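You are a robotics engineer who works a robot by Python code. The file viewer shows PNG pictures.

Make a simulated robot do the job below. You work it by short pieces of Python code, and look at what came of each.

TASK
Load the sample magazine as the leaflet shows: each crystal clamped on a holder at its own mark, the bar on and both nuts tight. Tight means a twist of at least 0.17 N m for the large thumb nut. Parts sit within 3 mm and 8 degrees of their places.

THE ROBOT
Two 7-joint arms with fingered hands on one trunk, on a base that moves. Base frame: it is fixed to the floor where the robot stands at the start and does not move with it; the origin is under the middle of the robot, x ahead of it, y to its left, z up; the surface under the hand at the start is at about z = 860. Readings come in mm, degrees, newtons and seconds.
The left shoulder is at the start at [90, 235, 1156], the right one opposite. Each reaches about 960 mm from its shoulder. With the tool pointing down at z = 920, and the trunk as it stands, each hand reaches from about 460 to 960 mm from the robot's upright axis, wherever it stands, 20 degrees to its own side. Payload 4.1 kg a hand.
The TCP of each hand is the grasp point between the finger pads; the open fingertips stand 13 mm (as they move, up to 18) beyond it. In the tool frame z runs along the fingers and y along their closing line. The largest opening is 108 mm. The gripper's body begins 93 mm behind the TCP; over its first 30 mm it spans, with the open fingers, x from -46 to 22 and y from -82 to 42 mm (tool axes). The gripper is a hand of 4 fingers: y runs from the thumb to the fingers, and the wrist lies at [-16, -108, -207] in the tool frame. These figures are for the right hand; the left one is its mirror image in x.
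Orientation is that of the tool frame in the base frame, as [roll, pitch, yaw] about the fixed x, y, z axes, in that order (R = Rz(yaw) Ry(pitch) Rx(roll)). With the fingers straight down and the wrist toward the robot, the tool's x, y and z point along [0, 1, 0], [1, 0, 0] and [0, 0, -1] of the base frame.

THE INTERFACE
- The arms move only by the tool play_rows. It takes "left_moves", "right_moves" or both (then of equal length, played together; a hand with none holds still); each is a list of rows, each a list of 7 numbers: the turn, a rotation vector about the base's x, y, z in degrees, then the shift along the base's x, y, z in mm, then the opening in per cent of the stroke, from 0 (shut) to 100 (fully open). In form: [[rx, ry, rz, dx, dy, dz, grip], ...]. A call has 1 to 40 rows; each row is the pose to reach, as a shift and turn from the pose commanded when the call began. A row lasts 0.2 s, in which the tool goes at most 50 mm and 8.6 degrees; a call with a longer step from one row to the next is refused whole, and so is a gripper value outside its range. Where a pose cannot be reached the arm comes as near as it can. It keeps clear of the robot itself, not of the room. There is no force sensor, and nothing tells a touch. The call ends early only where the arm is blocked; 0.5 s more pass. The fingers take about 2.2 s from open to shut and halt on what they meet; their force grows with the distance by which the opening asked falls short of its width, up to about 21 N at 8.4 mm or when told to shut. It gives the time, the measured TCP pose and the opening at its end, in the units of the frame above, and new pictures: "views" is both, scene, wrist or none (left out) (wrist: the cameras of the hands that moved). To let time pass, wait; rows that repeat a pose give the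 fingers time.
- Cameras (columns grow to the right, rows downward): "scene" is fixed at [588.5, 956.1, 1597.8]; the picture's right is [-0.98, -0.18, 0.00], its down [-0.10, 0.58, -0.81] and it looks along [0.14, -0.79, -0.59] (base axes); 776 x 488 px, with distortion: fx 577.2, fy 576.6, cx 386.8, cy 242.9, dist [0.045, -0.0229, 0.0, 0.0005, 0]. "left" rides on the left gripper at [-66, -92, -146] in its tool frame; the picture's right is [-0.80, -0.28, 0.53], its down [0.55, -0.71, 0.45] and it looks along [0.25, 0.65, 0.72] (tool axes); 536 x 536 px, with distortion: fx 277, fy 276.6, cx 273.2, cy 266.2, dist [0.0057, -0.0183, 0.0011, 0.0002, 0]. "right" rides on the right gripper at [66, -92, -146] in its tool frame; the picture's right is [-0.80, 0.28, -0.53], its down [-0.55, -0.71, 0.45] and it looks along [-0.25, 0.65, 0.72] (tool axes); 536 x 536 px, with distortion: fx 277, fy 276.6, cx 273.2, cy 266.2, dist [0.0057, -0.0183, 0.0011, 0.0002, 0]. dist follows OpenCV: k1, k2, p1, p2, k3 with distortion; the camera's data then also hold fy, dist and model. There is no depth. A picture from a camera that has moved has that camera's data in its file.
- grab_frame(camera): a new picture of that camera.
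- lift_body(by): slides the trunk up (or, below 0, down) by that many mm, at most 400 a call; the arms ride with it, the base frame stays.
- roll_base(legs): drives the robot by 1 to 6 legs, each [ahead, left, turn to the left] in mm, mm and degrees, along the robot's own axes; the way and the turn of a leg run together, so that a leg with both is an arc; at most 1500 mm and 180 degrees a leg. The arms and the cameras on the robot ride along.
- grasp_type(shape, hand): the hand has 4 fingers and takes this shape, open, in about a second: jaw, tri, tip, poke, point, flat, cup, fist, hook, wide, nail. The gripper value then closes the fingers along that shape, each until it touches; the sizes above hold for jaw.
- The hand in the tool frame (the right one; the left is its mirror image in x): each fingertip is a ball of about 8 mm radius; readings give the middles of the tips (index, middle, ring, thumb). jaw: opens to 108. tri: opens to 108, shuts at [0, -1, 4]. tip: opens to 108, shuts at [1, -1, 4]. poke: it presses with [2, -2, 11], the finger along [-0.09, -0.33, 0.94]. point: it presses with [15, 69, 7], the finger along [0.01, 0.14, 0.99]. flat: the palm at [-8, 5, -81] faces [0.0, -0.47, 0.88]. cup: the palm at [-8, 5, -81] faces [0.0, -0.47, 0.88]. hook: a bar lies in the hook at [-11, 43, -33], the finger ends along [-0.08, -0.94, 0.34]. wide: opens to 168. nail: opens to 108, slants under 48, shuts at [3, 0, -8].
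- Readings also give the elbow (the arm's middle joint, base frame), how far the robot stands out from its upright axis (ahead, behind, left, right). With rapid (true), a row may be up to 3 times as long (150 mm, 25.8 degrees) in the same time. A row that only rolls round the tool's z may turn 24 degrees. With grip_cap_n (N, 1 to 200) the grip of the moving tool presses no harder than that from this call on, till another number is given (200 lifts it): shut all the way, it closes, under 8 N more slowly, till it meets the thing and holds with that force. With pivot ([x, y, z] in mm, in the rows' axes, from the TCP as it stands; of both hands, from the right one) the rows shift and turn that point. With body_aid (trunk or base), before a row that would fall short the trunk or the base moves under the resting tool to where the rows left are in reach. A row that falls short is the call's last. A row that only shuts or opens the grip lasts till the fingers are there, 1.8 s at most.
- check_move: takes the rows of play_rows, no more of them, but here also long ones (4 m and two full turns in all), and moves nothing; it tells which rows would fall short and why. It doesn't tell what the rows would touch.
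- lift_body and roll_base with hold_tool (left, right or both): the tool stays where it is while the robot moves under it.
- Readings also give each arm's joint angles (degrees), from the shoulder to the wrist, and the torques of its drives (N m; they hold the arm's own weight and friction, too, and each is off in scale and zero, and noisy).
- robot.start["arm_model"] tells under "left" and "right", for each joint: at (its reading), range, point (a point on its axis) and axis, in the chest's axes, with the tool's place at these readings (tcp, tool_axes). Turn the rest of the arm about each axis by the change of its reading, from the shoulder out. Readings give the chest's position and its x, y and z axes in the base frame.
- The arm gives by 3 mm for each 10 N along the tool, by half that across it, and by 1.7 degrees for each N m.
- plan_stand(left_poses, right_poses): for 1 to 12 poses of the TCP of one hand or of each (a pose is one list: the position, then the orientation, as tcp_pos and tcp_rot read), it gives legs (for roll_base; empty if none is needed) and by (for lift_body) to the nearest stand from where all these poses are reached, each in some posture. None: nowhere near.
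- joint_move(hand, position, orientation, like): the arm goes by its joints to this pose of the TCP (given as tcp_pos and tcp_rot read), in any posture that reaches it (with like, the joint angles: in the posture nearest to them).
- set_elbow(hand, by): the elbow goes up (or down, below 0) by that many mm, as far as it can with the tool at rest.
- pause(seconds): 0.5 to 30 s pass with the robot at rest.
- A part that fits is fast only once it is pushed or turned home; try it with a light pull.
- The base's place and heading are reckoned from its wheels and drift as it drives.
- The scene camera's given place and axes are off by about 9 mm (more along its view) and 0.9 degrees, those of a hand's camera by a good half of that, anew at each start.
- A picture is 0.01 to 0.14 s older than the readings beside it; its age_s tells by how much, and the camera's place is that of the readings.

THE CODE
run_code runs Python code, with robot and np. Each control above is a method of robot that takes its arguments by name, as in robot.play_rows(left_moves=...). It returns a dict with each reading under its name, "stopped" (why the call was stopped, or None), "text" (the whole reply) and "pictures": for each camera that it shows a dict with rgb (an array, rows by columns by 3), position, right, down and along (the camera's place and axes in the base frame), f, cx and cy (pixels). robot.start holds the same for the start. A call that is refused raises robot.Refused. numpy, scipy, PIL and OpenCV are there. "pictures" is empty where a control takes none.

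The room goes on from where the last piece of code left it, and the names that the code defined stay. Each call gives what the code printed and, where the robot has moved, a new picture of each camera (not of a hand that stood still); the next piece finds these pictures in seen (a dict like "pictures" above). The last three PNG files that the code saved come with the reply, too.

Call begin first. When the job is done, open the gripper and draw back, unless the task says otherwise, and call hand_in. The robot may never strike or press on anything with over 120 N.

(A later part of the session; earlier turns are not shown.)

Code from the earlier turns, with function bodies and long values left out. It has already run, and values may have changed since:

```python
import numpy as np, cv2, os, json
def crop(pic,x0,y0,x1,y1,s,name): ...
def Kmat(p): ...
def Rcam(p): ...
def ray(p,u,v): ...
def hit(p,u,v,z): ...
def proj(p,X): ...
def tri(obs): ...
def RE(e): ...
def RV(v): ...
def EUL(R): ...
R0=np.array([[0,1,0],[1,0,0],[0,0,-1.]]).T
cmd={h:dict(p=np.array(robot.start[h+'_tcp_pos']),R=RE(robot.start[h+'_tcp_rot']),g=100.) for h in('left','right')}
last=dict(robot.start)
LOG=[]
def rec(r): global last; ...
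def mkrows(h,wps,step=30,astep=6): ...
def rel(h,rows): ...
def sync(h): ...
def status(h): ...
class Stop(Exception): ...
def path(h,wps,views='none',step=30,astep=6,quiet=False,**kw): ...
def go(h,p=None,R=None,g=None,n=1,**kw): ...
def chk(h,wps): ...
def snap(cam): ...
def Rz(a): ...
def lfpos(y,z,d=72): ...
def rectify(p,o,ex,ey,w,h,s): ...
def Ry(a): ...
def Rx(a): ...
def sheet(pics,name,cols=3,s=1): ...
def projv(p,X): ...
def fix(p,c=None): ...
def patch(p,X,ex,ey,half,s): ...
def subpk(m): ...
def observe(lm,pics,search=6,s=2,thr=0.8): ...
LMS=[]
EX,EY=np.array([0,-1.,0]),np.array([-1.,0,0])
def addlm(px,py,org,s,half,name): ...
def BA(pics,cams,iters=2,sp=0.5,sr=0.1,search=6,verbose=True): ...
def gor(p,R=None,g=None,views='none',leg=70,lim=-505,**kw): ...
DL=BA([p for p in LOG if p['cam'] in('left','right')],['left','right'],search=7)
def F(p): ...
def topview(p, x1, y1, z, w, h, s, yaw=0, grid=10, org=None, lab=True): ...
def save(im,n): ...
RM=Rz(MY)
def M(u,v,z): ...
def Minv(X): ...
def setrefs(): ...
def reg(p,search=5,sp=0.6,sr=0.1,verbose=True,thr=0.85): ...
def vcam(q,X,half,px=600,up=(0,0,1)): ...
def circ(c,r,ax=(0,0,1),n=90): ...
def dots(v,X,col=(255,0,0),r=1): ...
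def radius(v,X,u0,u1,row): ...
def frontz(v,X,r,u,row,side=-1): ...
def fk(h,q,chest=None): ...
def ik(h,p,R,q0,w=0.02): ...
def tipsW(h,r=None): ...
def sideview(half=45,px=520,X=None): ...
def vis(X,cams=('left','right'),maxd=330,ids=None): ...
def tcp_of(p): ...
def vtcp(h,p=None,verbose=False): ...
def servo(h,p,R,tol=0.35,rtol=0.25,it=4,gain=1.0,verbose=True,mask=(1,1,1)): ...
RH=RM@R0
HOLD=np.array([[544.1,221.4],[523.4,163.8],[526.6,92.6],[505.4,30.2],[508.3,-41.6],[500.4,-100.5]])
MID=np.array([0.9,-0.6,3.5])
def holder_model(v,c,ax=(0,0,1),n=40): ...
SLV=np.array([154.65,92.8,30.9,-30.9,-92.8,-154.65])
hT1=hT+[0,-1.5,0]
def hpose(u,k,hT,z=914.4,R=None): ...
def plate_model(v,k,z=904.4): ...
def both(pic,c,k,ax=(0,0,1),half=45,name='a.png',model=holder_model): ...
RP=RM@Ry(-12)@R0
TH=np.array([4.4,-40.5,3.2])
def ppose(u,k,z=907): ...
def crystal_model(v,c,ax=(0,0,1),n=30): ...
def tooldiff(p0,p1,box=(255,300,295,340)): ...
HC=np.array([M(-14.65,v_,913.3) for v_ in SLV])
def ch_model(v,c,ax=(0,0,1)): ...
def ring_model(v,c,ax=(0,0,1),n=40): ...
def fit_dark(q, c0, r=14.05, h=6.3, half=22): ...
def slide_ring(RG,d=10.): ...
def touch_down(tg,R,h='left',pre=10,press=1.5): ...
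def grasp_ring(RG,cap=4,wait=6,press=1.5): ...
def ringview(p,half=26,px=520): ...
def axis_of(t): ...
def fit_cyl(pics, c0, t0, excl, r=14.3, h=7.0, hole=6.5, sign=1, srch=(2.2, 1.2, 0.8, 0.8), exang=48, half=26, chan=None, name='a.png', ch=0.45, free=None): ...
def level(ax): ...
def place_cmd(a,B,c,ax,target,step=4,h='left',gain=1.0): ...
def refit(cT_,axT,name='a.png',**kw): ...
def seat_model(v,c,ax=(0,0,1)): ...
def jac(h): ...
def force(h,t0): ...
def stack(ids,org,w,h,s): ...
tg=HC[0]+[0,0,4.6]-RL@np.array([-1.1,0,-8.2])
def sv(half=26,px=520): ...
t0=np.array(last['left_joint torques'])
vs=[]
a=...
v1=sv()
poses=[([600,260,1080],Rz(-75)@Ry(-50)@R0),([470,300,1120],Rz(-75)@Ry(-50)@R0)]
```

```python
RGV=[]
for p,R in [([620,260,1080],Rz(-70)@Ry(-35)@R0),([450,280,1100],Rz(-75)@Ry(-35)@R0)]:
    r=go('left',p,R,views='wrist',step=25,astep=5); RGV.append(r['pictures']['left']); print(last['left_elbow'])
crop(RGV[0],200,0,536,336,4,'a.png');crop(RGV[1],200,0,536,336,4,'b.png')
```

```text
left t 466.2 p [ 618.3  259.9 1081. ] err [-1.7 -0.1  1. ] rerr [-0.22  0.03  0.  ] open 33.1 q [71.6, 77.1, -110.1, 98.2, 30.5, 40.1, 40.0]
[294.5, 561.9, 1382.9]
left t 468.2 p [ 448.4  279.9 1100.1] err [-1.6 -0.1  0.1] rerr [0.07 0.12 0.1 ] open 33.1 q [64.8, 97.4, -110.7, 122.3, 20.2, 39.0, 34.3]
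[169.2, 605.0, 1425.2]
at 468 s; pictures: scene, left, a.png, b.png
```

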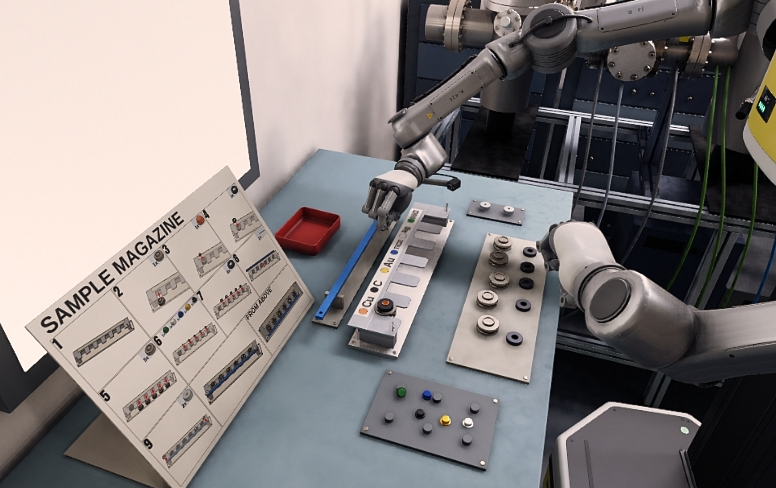

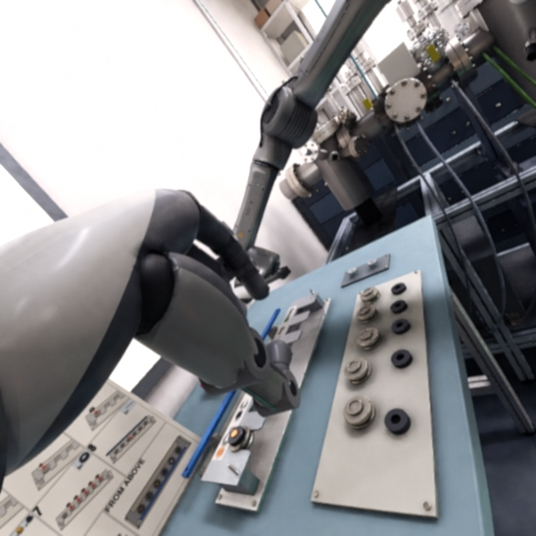

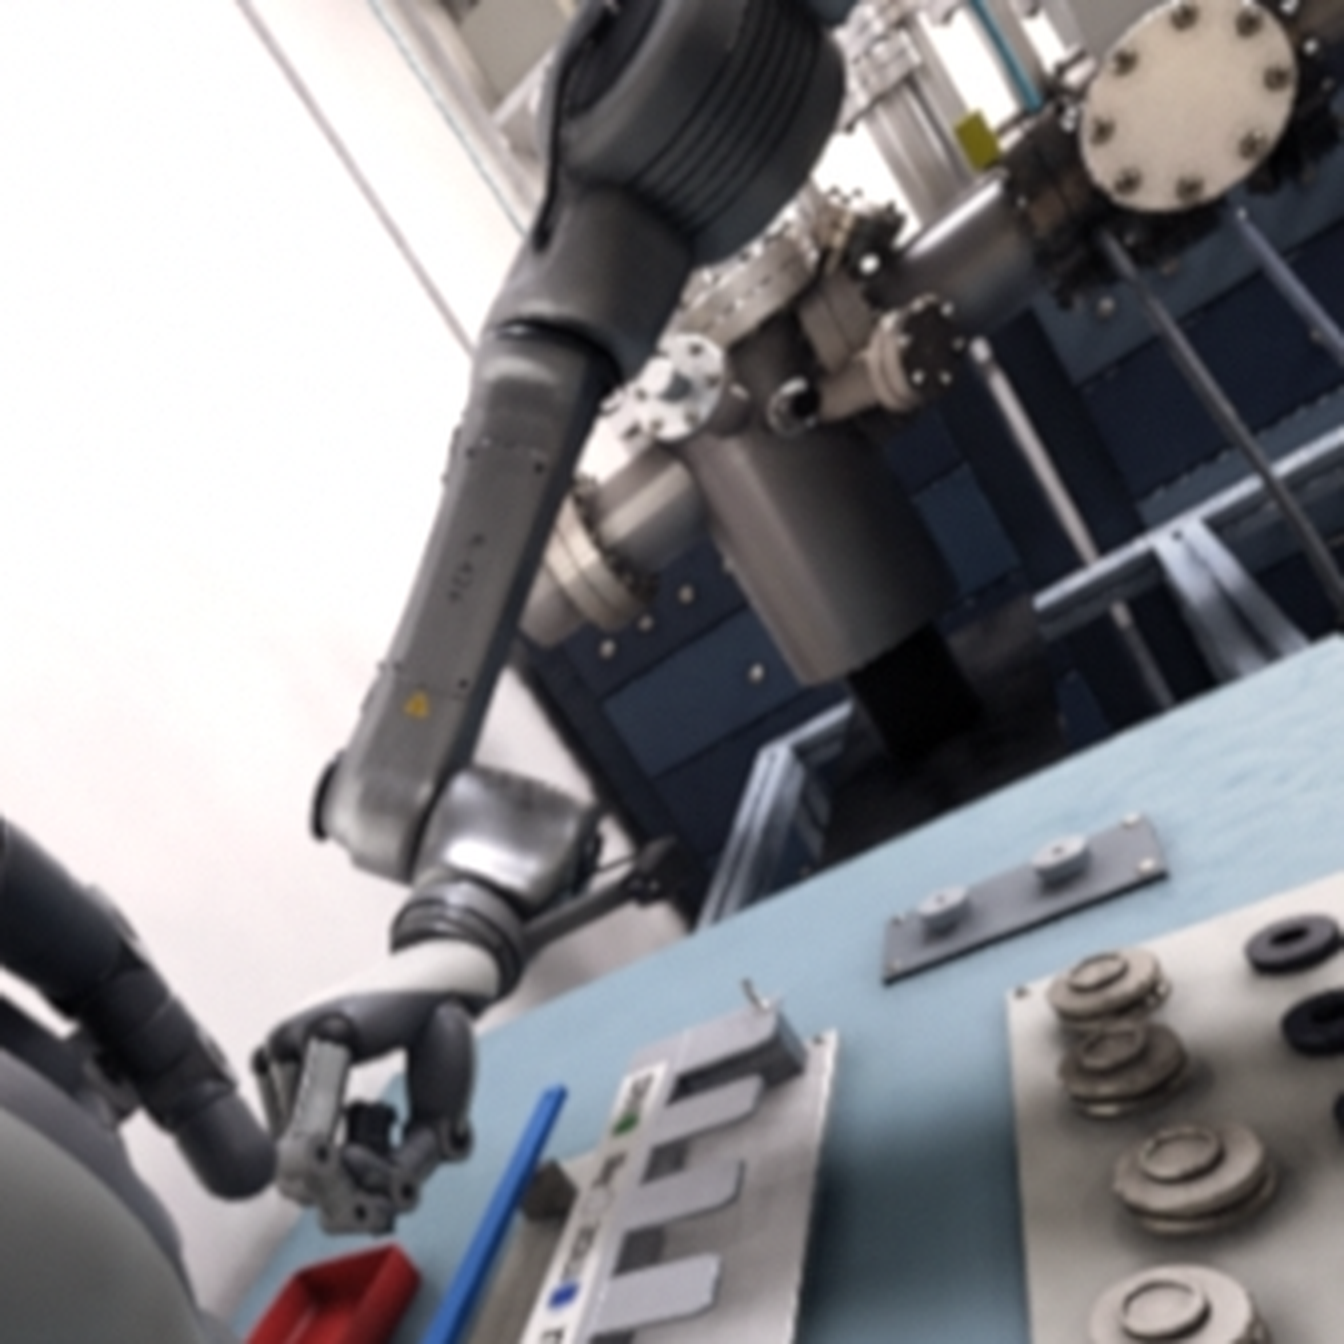

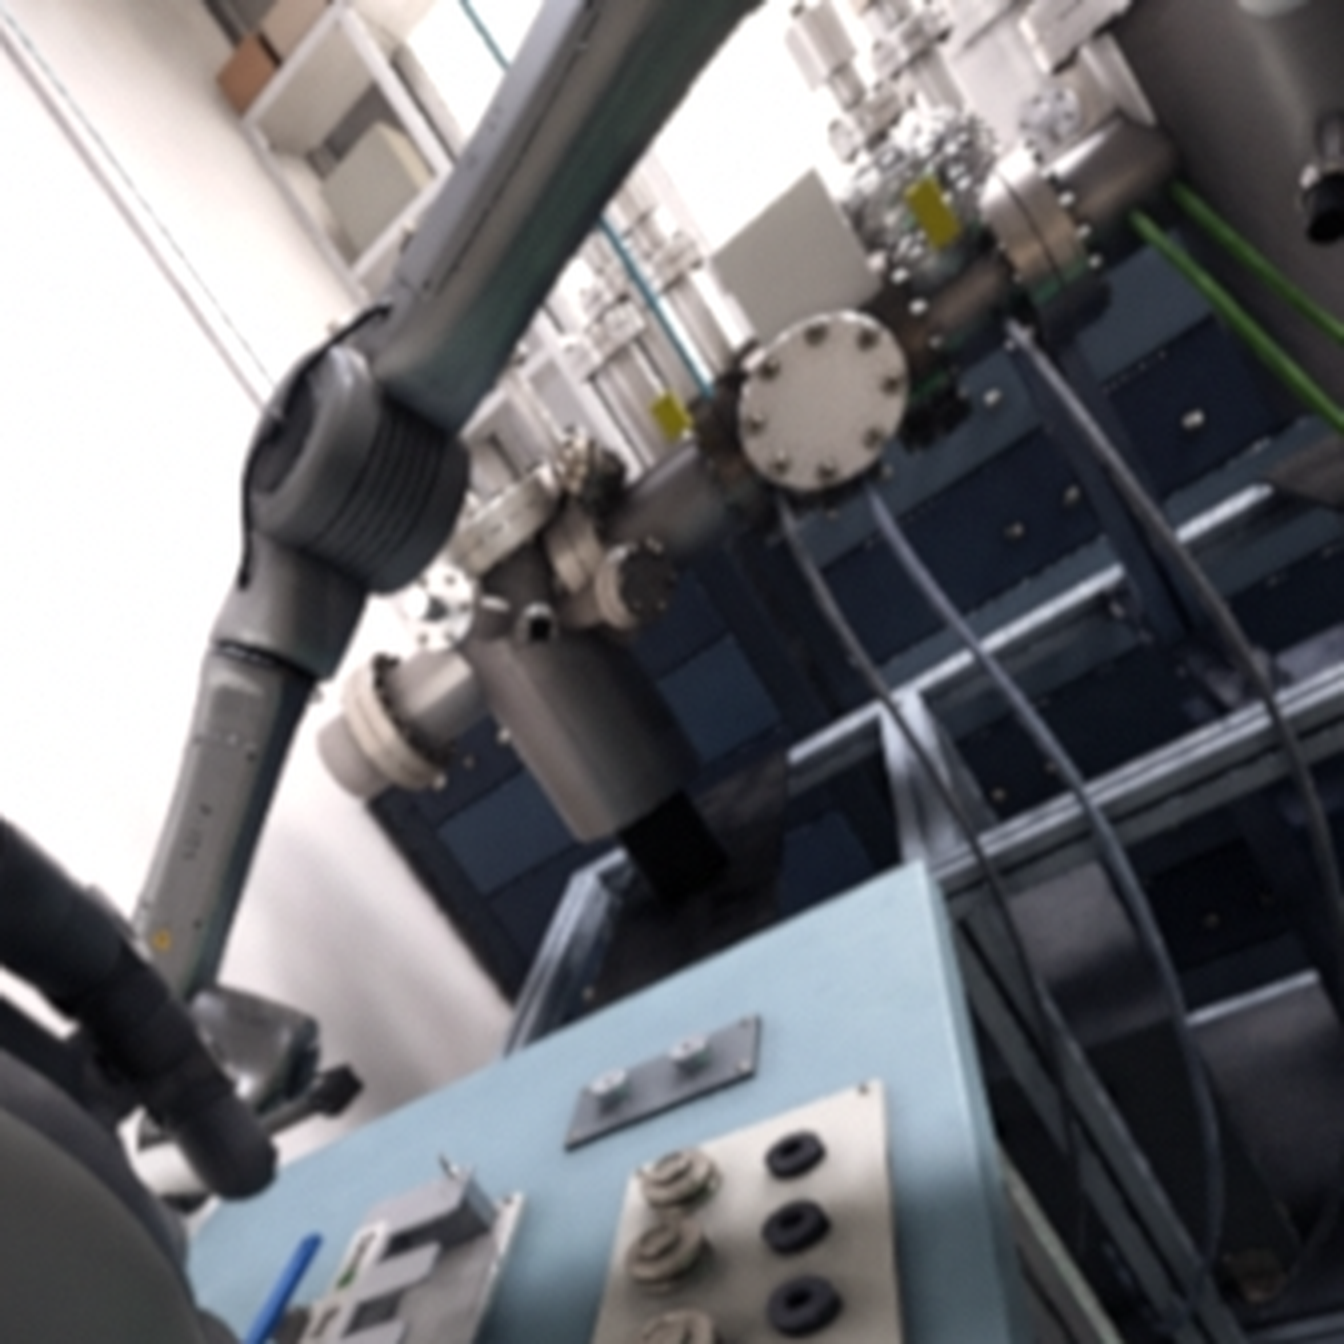

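```python
A_,B_=F(RGV[0]),F(RGV[1])
for nm,(p1,p2) in dict(big=((1188,103),(824,400)),small=((675,388),(437,606)),dark=((930,348),(645,582)),knob=((797,405),(540,625)),cylbot=((815,680),(588,838))).items():
    print(nm,tri([(A_,200+p1[0]/4,p1[1]/4),(B_,200+p2[0]/4,p2[1]/4)]))
go('left',[560,260,1050],Rz(-35)@Ry(-10)@R0,step=25,astep=5)
go('left',[560,200,980],RH,step=25,astep=5); print(last['left_elbow'])
for k in range(1,6):
    p=np.array([745,70,975.])+HC[k]-HC[0]; q,e=ik('right',p,Rz(70)@Ry(-45)@R0,np.array(last['right_joint angles'])); print(k,p,q,e,fk('right',q)[2][[3,5]].ravel())
```

```text
big (array([ 215.69, -642.38, 1128.42]), [[0.0, 0.1], [-0.0, -0.1]])
small (array([ 545.38, -683.13, 1189.09]), [[-0.1, -0.1], [0.0, 0.1]])
dark (array([ 389.66, -704.04, 1093.91]), [[0.2, 0.3], [-0.2, -0.2]])
knob (array([ 480.79, -688.82, 1119.75]), [[0.2, 0.3], [-0.2, -0.2]])
cylbot (array([ 573.99, -809.83,  900.59]), [[0.2, 0.3], [-0.2, -0.2]])
left t 470.7 p [ 559.7  260.7 1051.9] err [-0.3  0.7  1.9] rerr [0.09 0.3  0.1 ] open 33.2 q [34.7, 79.4, -56.6, 131.4, 37.9, -37.2, 44.2]
left t 472.3 p [558.  198.3 980.8] err [-2.  -1.7  0.8] rerr [-0.    0.   -0.05] open 33.2 q [35.0, 56.4, -59.7, 128.8, 22.2, -75.0, 70.3]
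[276.5, 523.4, 1177.0]
1 [736.55   8.73 975.  ] [  76.29   29.2  -111.3    46.59 -131.79  -48.31 -131.57] 0.0014567372967507022 [ 459.17 -312.01 1275.23  675.53 -206.24 1044.73]
2 [728.1  -52.59 975.  ] [  75.48   35.34 -112.62   49.67 -132.69  -52.2  -132.09] 0.0021643654721253394 [ 450.02 -352.06 1283.31  667.08 -267.56 1044.73]
3 [ 719.66 -113.81  975.  ] [  74.46   40.5  -114.01   50.43 -134.1   -57.01 -131.59] 0.002166181381146422 [ 438.3  -385.41 1288.64  658.64 -328.78 1044.73]
4 [ 711.2  -175.13  975.  ] [  73.07   44.69 -115.21   48.93 -135.78  -62.69 -130.32] 0.0021598327903486077 [ 425.4  -412.63 1290.29  650.18 -390.1  1044.73]
5 [ 702.76 -236.4   975.  ] [  71.11   47.79 -115.96   44.92 -137.54  -69.31 -128.32] 0.003492763191774182 [ 412.57 -433.62 1286.79  641.73 -451.36 1044.74]
at 472 s; pictures: scene, left
```

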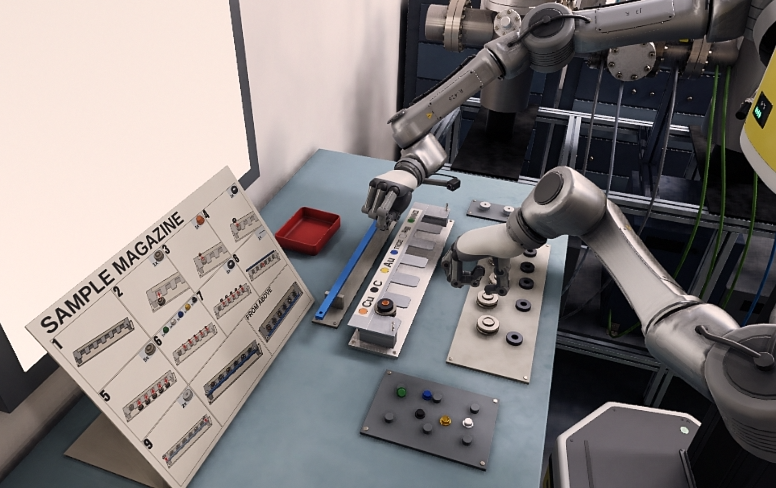

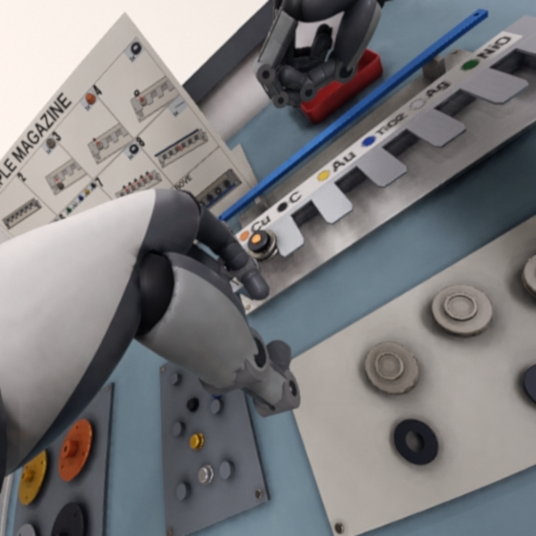

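```python
import inspect
OBS=lambda k: np.array([745,70,975.])+HC[k]-HC[0]
ROBS=Rz(70)@Ry(-45)@R0
_reg_src_cs=0.35
def shape(sh,h='left'):
    if last[h+'_shape']!=sh: rec(robot.grasp_type(shape=sh,hand=h)); cmd[h]['g']=100
def pick_holder(k):
    gor(OBS(k),ROBS,step=20)
    tgt=np.array([*HOLD[k],878.6])-RH@MID
    go('left',tgt+[0,0,70],RH,step=25,quiet=True); shape('tip'); go('left',g=44,quiet=True)
    go('left',tgt+[0,0,21],step=15,quiet=True)
    a,B,pic=servo('left',tgt+[0,0,20],RH,tol=0.6,rtol=0.5,it=2,gain=0.9,verbose=False)
    go('left',cmd['left']['p']-[0,0,20],step=6,quiet=True)
    a,B,pic=servo('left',tgt,RH,tol=0.5,rtol=0.45,it=3,gain=0.8,verbose=False); print('at grasp',a-tgt)
    c=np.array([*HOLD[k],885]); v0=holder_model(vcam(F(pic),c-[0,0,8],35,520),c)
    go('left',g=0,grip_cap_n=10,quiet=True); rec(robot.pause(seconds=0.5)); print(last['left_opening'],last['left_fingertips'][0],last['left_fingertips'][3])
    a1,B1,_=vtcp('left')
    hT=B1.T@(c-a1); hT[:2]=hT1[:2]+[0,0.4]; print('hT',hT)
    go('left',cmd['left']['p']+[0,0,12],step=5,quiet=True)
    go('left',cmd['left']['p']+[0,0,28],step=12,quiet=True)
    go('left',hpose(-84,k,hT,920),step=20,quiet=True)
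    go('left',hpose(-66,k,hT,913.4),step=6,quiet=True)
    a,B,pic=servo('left',hpose(-65,k,hT,913.4),RH,tol=0.45,rtol=0.5,it=4,gain=0.8,verbose=False); print(Minv(a+B@hT)-[0,SLV[k],0])
    vs=both(pic,a+B@hT,k,-B[:,2],half=35,name='b.png'); save(v0['rgb'],'a.png')
    return hT,a,B,vs
hT,a,B,vs=pick_holder(1)
```

```text
right t 473.6 p [737.7   7.5 972.8] err [ 1.15 -1.23 -2.2 ] rerr [ 0.44  0.05 -0.  ] open 0.1 q [76.1, 30.0, -110.7, 47.9, -131.8, -48.0, -132.4]
  elbow [457.6, -318.1, 1274.9] [775.0, 289.0, 597.0, 400.0]
at grasp [ 0.03 -0.42 -0.44]
33.8 [-1.0, 24.7, 4.2] [3.1, -25.7, 2.7]
hT [ 0.99 -1.45 -3.42]
[-64.76   0.   913.63]
reg 267 5 rms 0.1 [-0.43 -0.42  2.07 -0.05  0.01 -0.01]
at 492 s; pictures: scene, right, left, b.png, a.png
```

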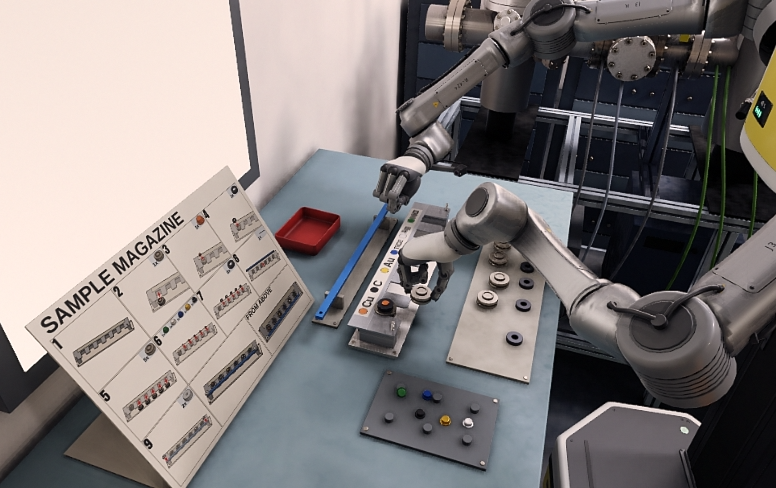

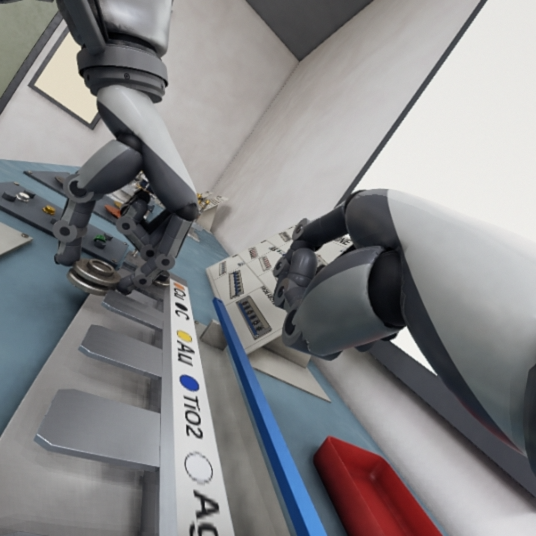

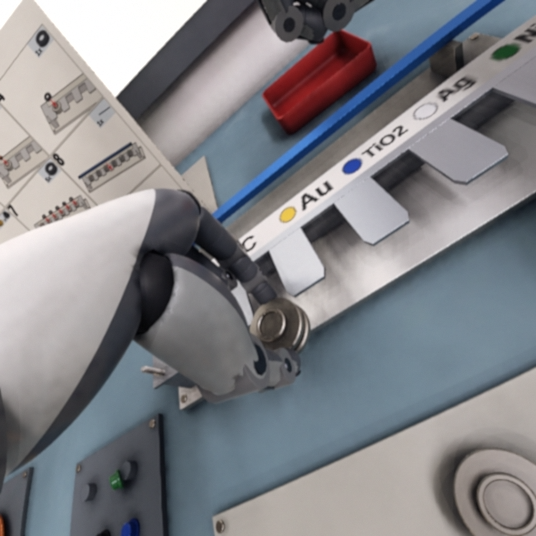

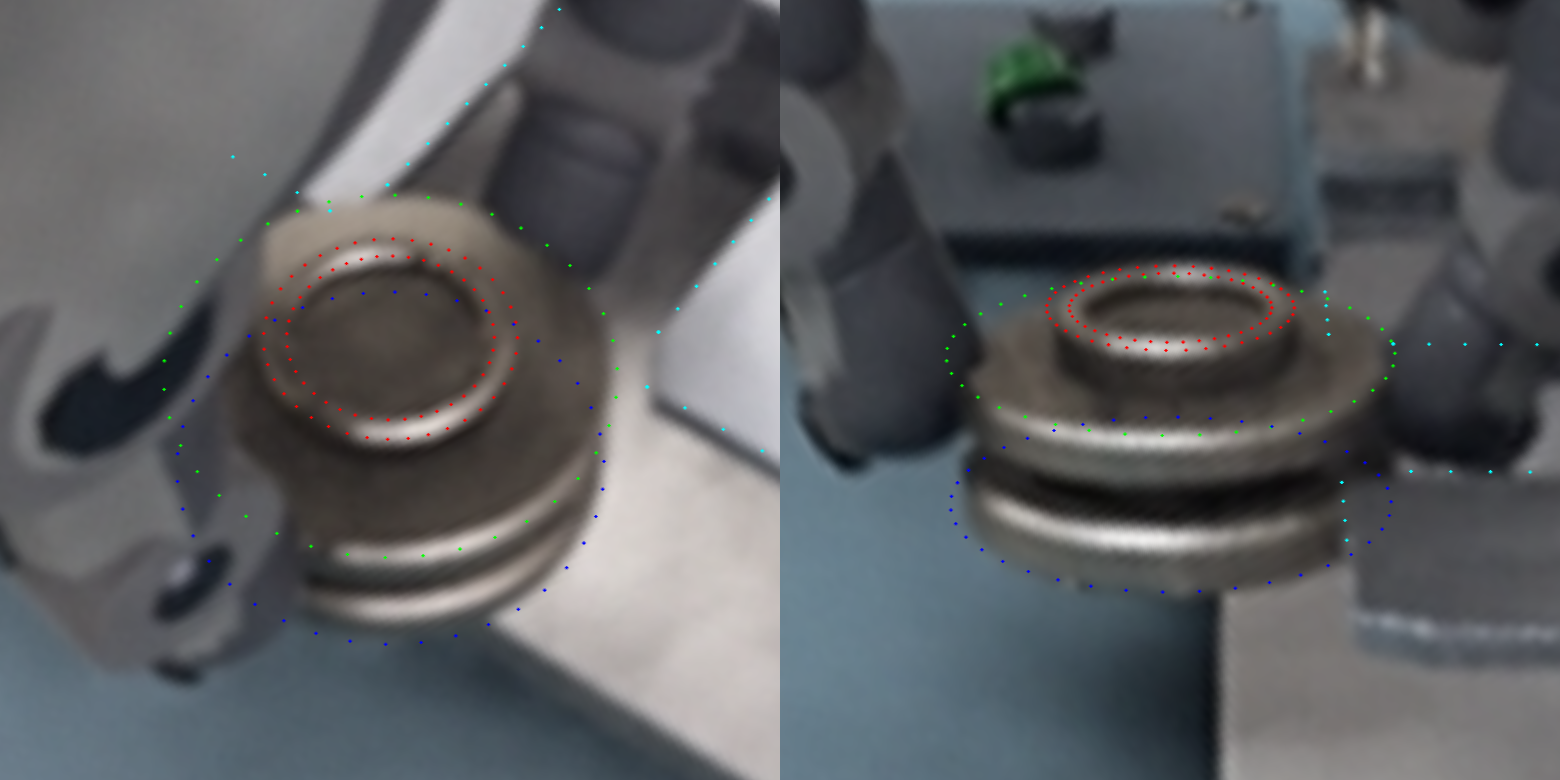

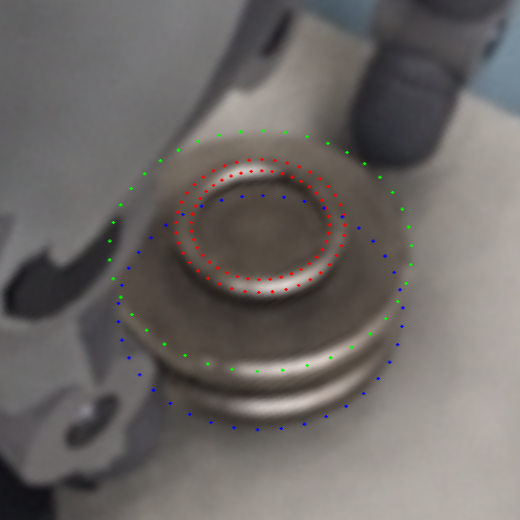

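```python
def insert_holder(k,hT,dz=0.,dv=0.):
    a,B,pic=vtcp('left'); t0=np.array(last['left_joint torques'])
    for u in (-59,-54,-48,-41):
        d=hpose(u,k,hT,913.6+dz)+RM@[0,dv,0]-a; dm=RM.T@d; dm[1:]*=0.6; dm[1:]=np.clip(dm[1:],-.8,.8)
        go('left',cmd['left']['p']+RM@dm,step=1.6,quiet=True); a,B,pic=vtcp('left'); m=Minv(a+B@hT)-[0,SLV[k],0]; f=RM.T@force('left',t0); print(u,m,last['left_fingertips'][0],last['left_fingertips'][3],f)
        if u-m[0]>2.2 or f[0]<-9: print('resistance'); break
    vs=both(pic,a+B@hT,k,-B[:,2],half=35,name='a.png')
insert_holder(1,hT,dz=0.25)
```

```text
-59 [-58.56  -0.15 913.33] [-1.0, 24.7, 4.2] [3.1, -25.7, 2.7] [ 1.03  0.18 -1.88]
-54 [-54.39  -0.11 913.68] [-1.2, 23.4, 4.3] [3.1, -25.7, 2.7] [-0.4  -0.28  0.63]
-48 [-48.28   0.46 913.98] [0.2, 24.4, 5.1] [3.1, -25.7, 2.7] [-1.36 -0.63  1.23]
-41 [-40.5    0.01 913.83] [-0.4, 23.9, 6.3] [3.1, -25.7, 2.7] [-1.28  0.32  1.46]
reg 273 5 rms 0.11 [-0.44 -0.46  2.12 -0.05  0.01 -0.01]
at 497 s; pictures: scene, left, a.png
```

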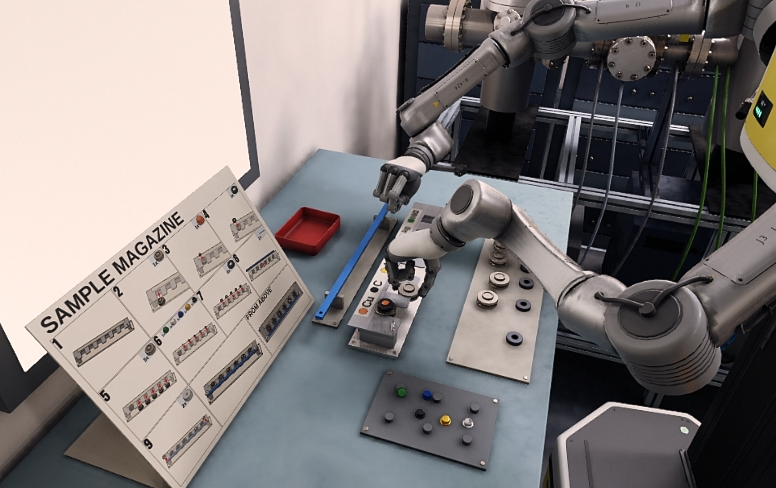

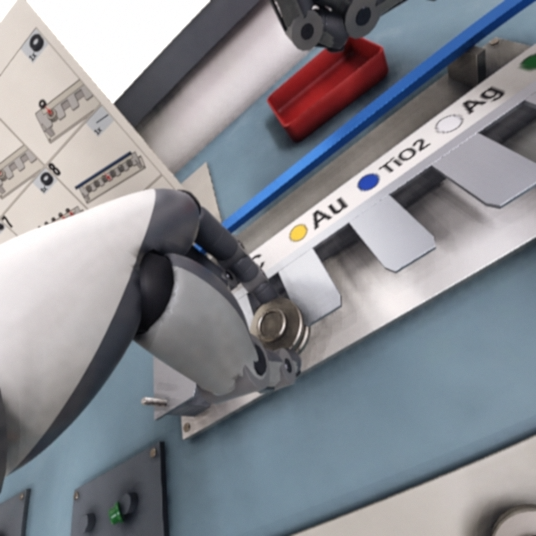

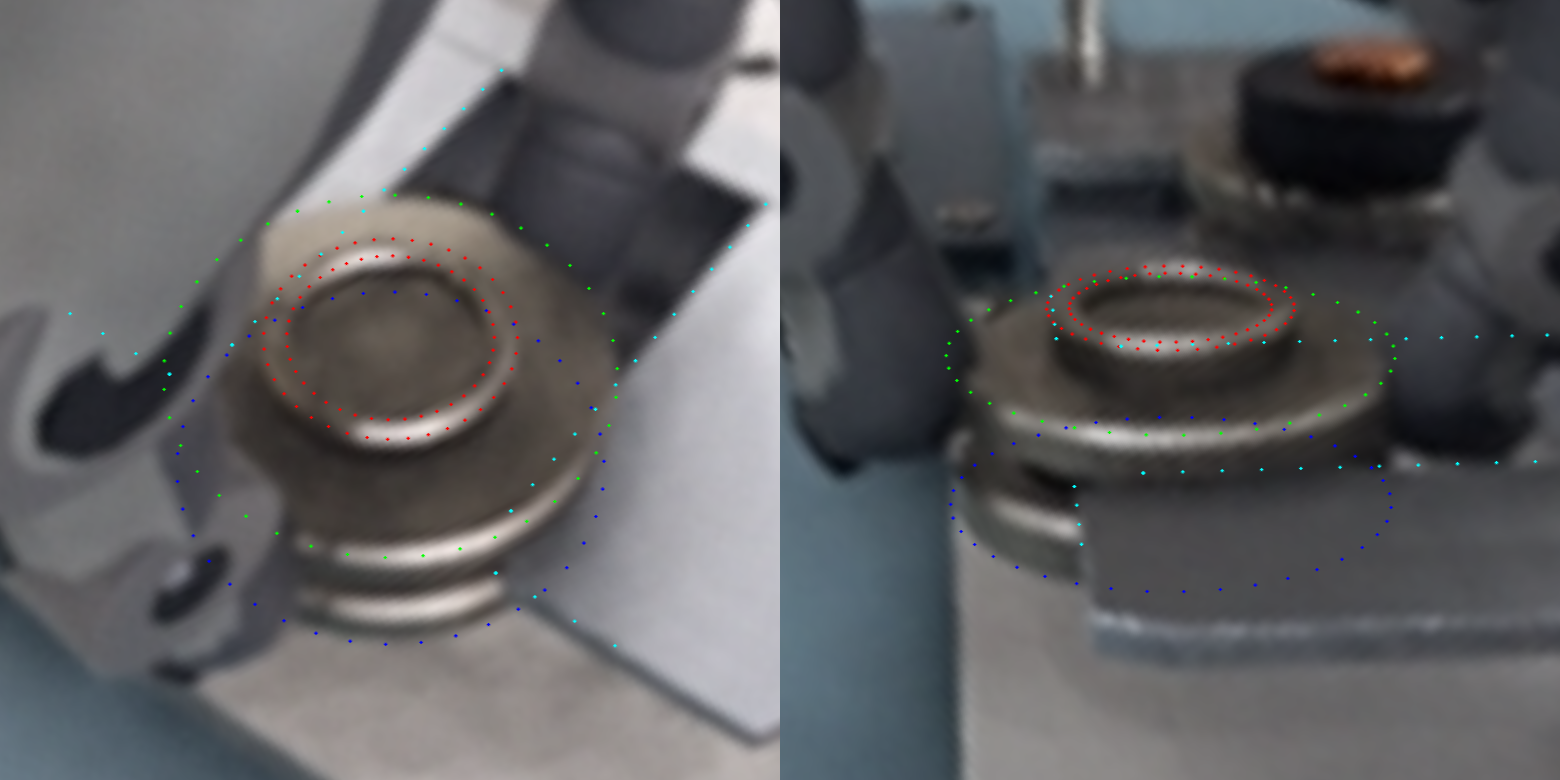

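```python
def push_holder(k,release=True,name='c.png'):
    if release:
        go('left',g=41,quiet=True)
        go('left',cmd['left']['p']+[0,0,28],step=6,quiet=True)
    go('left',ppose(-76,k,935),RP,g=60,step=12,astep=4,quiet=True)
    go('left',ppose(-77,k),step=8,quiet=True)
    a,B,pic=servo('left',ppose(-75,k,906.7),RP,tol=0.7,rtol=0.5,it=2,gain=0.8,verbose=False); t0=np.array(last['left_joint torques'])
    go('left',cmd['left']['p']+RM@[30,0,0],step=3,quiet=True); a,B,pic=vtcp('left')
    u=Minv(a+B@TH)[0]
    go('left',cmd['left']['p']+RM@[-38.6-u,0,0],step=1.3,quiet=True); a,B,pic=vtcp('left'); print('push',Minv(a+B@TH)-[0,SLV[k],0],last['left_fingertips'][3],RM.T@force('left',t0))
    go('left',cmd['left']['p']+RM@[-9,0,0],step=3,quiet=True)
    go('left',cmd['left']['p']+RM@[-5,10,35],step=10,quiet=True)
    a,B,pic=vtcp('left')
    return both(pic,HC[k],k,half=28,name=name)
push_holder(1)
hT,a,B,vs=pick_holder(2)
```

```text
push [-38.78  -0.22 906.44] [3.8, -41.1, 2.7] [-5.93  0.43  2.71]
reg 279 5 rms 0.11 [-0.42 -0.47  2.06 -0.04  0.   -0.01]
right t 511.5 p [727.8 -52.3 975.7] err [-0.3   0.29  0.7 ] rerr [ 0.44  0.05 -0.  ] open 0.1 q [75.3, 36.3, -111.6, 51.6, -133.0, -51.4, -132.9]
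  elbow [448.0, -359.4, 1286.4] [765.0, 289.0, 511.0, 440.0]
at grasp [ 0.13 -0.33 -0.34]
34.2 [0.0, 23.5, 4.2] [2.1, -27.1, 3.7]
hT [ 0.99 -1.45 -3.38]
[-64.53  -0.27 913.08]
reg 288 6 rms 0.08 [ 0.36 -0.83  1.67  0.02  0.06 -0.  ]
at 528 s; pictures: scene, right, left, c.png, b.png, a.png
```

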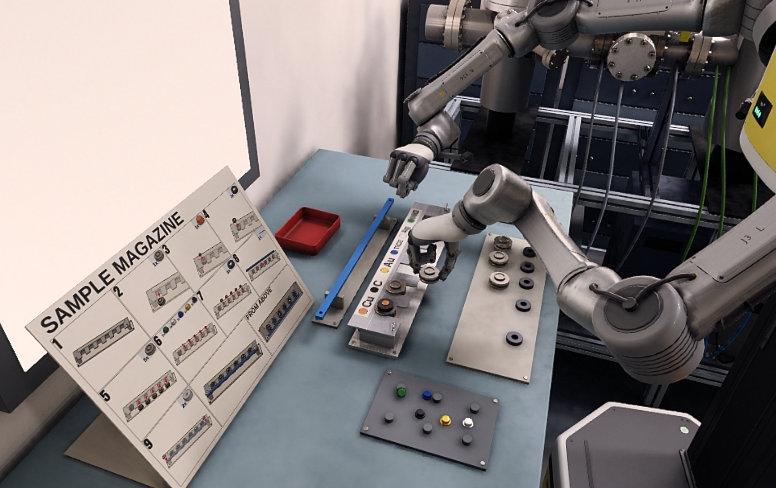

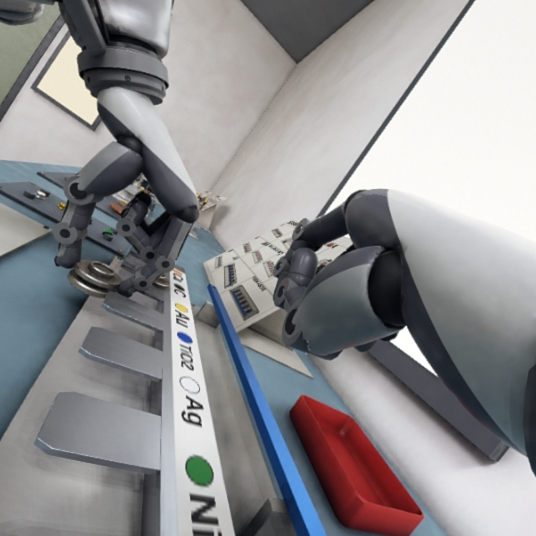

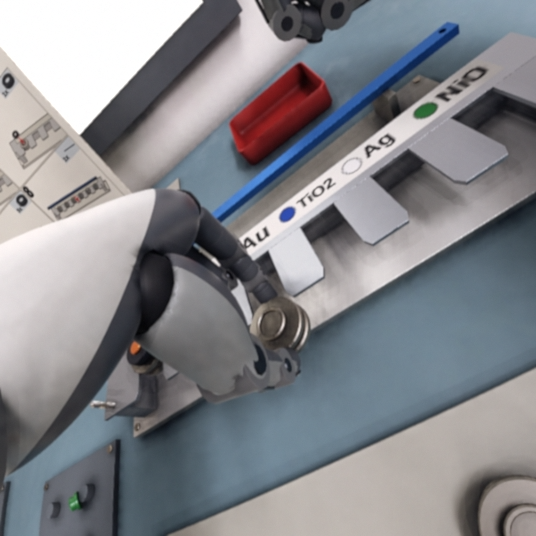

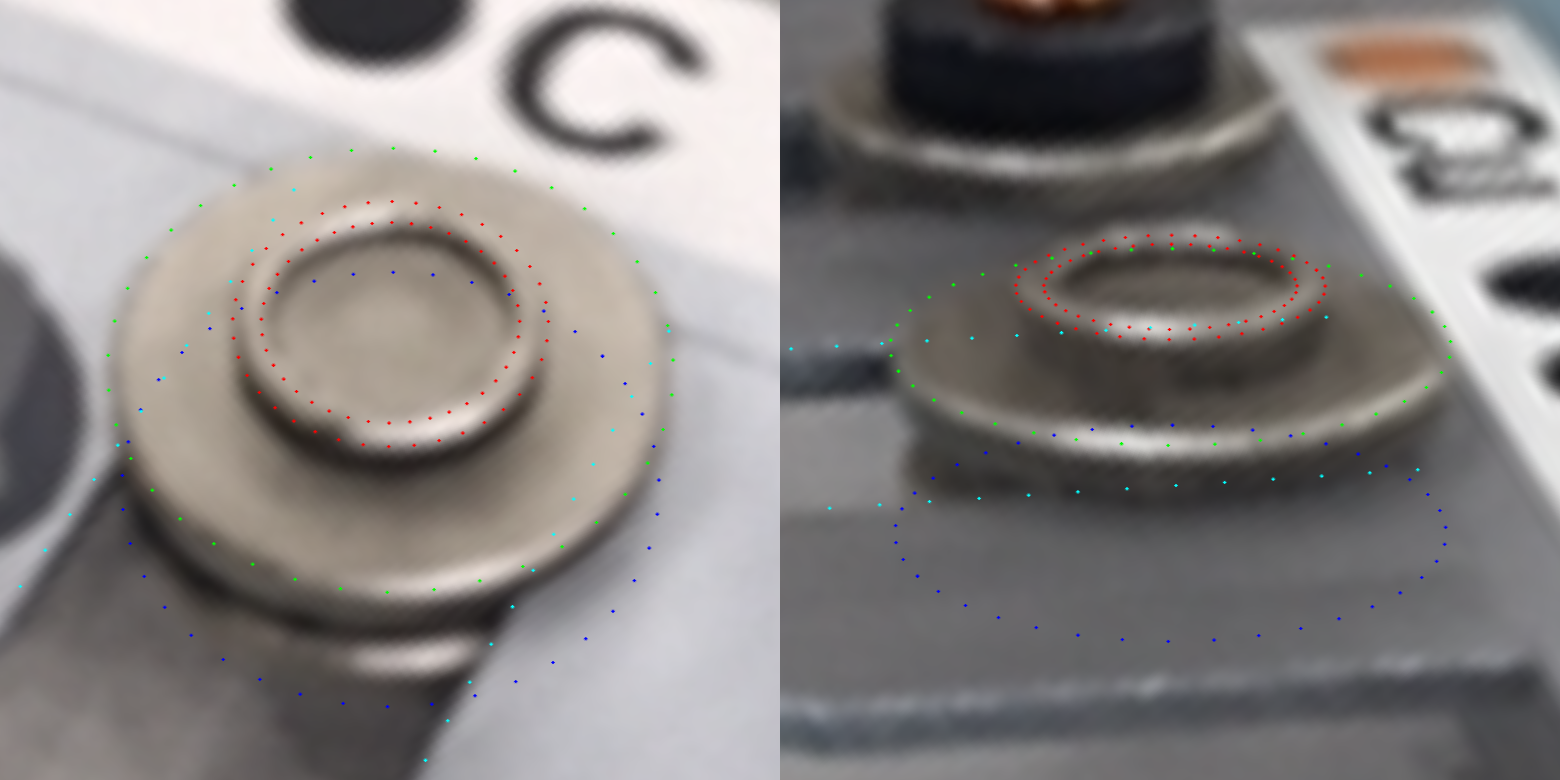

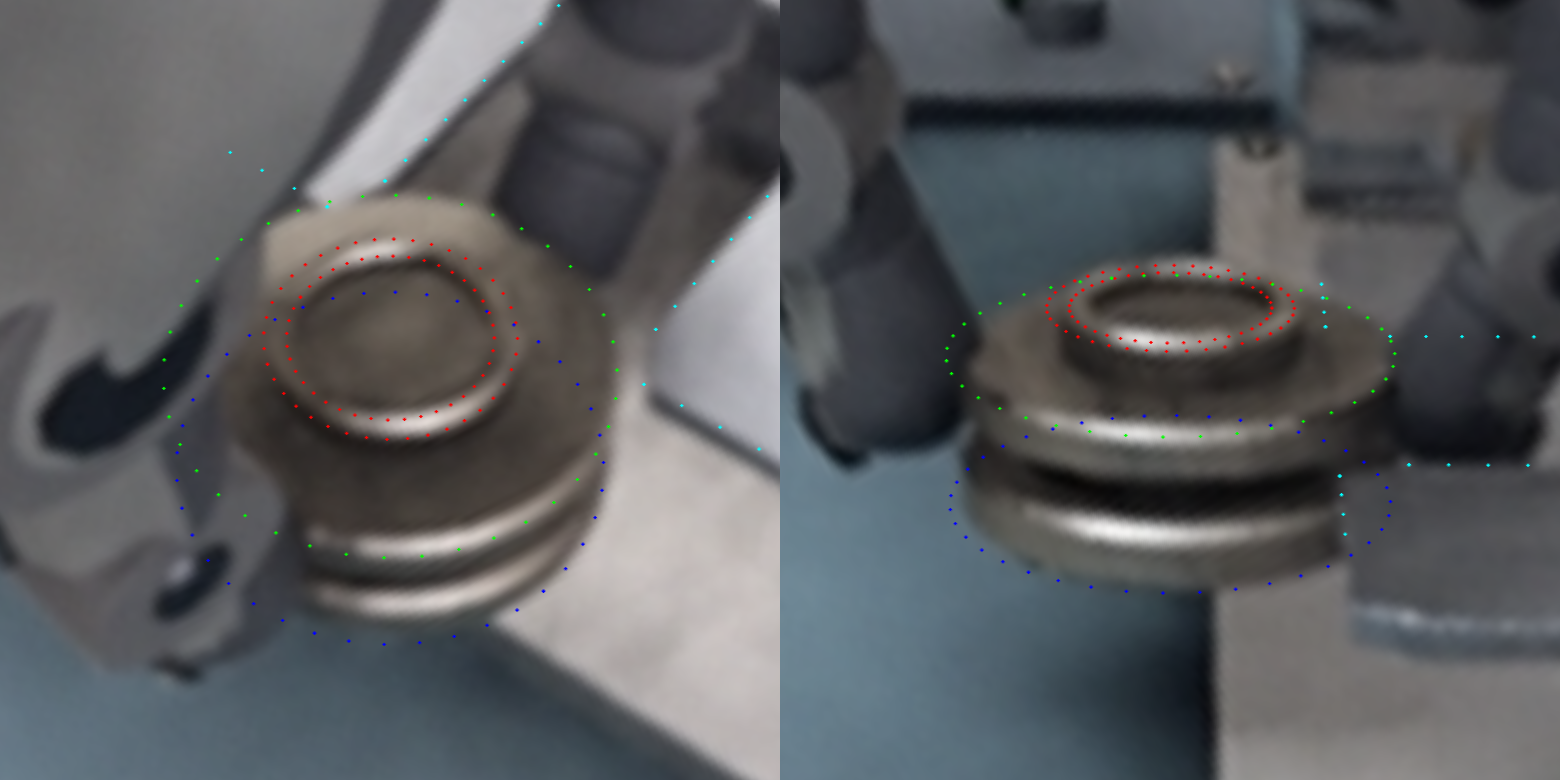

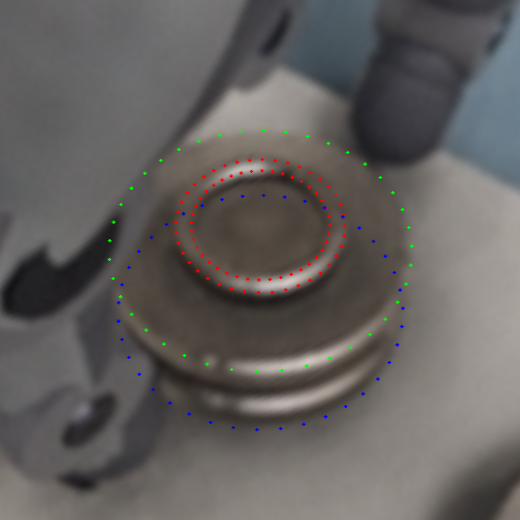

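```python
insert_holder(2,hT,dz=-0.1)
```

```text
-59 [-59.07  -0.66 913.48] [0.5, 25.3, 4.8] [2.1, -27.1, 3.7] [ 1.35 -0.47 -1.38]
-54 [-54.2    0.43 913.47] [0.5, 25.3, 4.8] [2.1, -27.1, 3.7] [-0.44 -0.05  0.34]
-48 [-48.29   0.04 913.62] [0.5, 25.3, 4.8] [2.1, -27.1, 3.7] [ 0.12  0.15 -0.45]
-41 [-40.39   0.66 913.23] [-1.4, 23.5, 4.2] [2.1, -27.1, 3.7] [-0.15 -0.11  0.2 ]
reg 294 7 rms 0.1 [ 0.32 -1.01  1.61 -0.    0.07 -0.01]
at 533 s; pictures: scene, left, a.png
```

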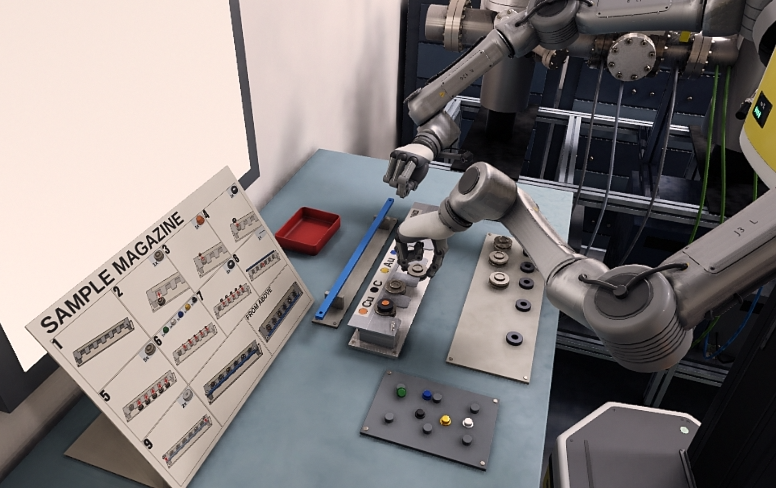

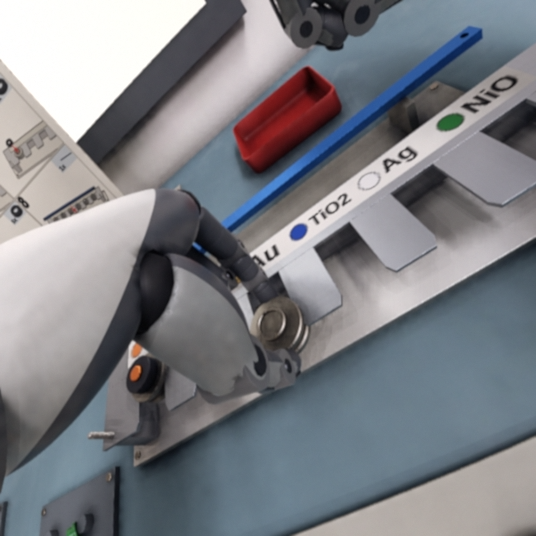

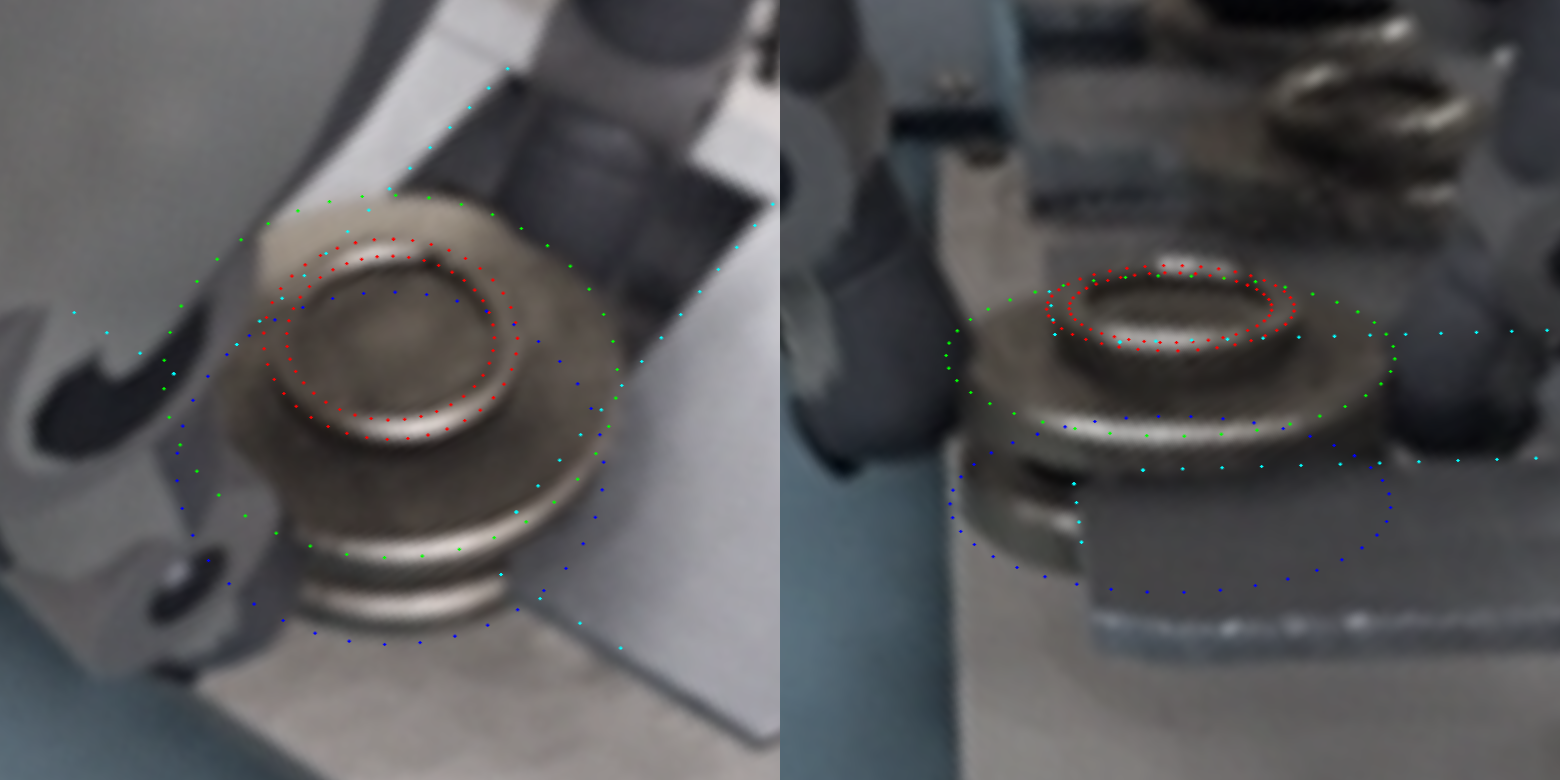

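```python
push_holder(2)
def newlm(X,half,name,ids=None,ex_=None,ey_=None,search=4):
    lm=dict(X=np.array(X,float),ex=EX if ex_ is None else ex_,ey=EY if ey_ is None else ey_,half=half,name=name)
    pics=[LOG[i] for i in (ids or DL) ]
    for it in range(2):
        cand=[]
        for p in pics:
            q=F(p); d=q['position']-lm['X']; dist=np.linalg.norm(d); cs=abs(d[2])/dist
            if cs<0.4 or dist>420: continue
            im,ok=patch(q,lm['X'],lm['ex'],lm['ey'],half+search,2); k=2*search
            if ok[k:-k,k:-k].all(): cand.append((dist/cs,q,im))
        if len(cand)<3: print(name,'few'); return
        cand.sort(key=lambda c:c[0]); ref=cv2.GaussianBlur(cand[0][2],(0,0),1.2)[k:-k,k:-k]; ob=[]
        for sc,q,im in cand[:40]:
            pk=subpk(cv2.matchTemplate(cv2.GaussianBlur(im,(0,0),1.0),ref,cv2.TM_CCOEFF_NORMED))
            if pk and pk[2]>0.85: ob.append((q,*projv(q,lm['X']+(pk[0]*lm['ex']+pk[1]*lm['ey'])/2)))
        if len(ob)<3: print(name,'few match'); return
        lm['X'],e=tri(ob)
    rms=np.sqrt(np.mean(np.array(e)**2)); print(name,lm['X'],len(ob),round(rms,2))
    if rms<0.3:
        lm['n']=len(ob); lm['ref']=cv2.GaussianBlur(patch(cand[0][1],lm['X'],lm['ex'],lm['ey'],half,2)[0],(0,0),1.2); LMS.append(lm)
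save(np.hstack([topview(F(LOG[i]),790,-90,866.5,200,360,3.6) for i in (23,24)]),'a.png')
```

```text
push [-38.57   0.27 907.22] [4.2, -42.5, 1.9] [-4.62  0.48  1.  ]
reg 301 7 rms 0.08 [ 0.3  -1.09  1.63 -0.01  0.08 -0.02]
at 547 s; pictures: scene, left, c.png, a.png
```

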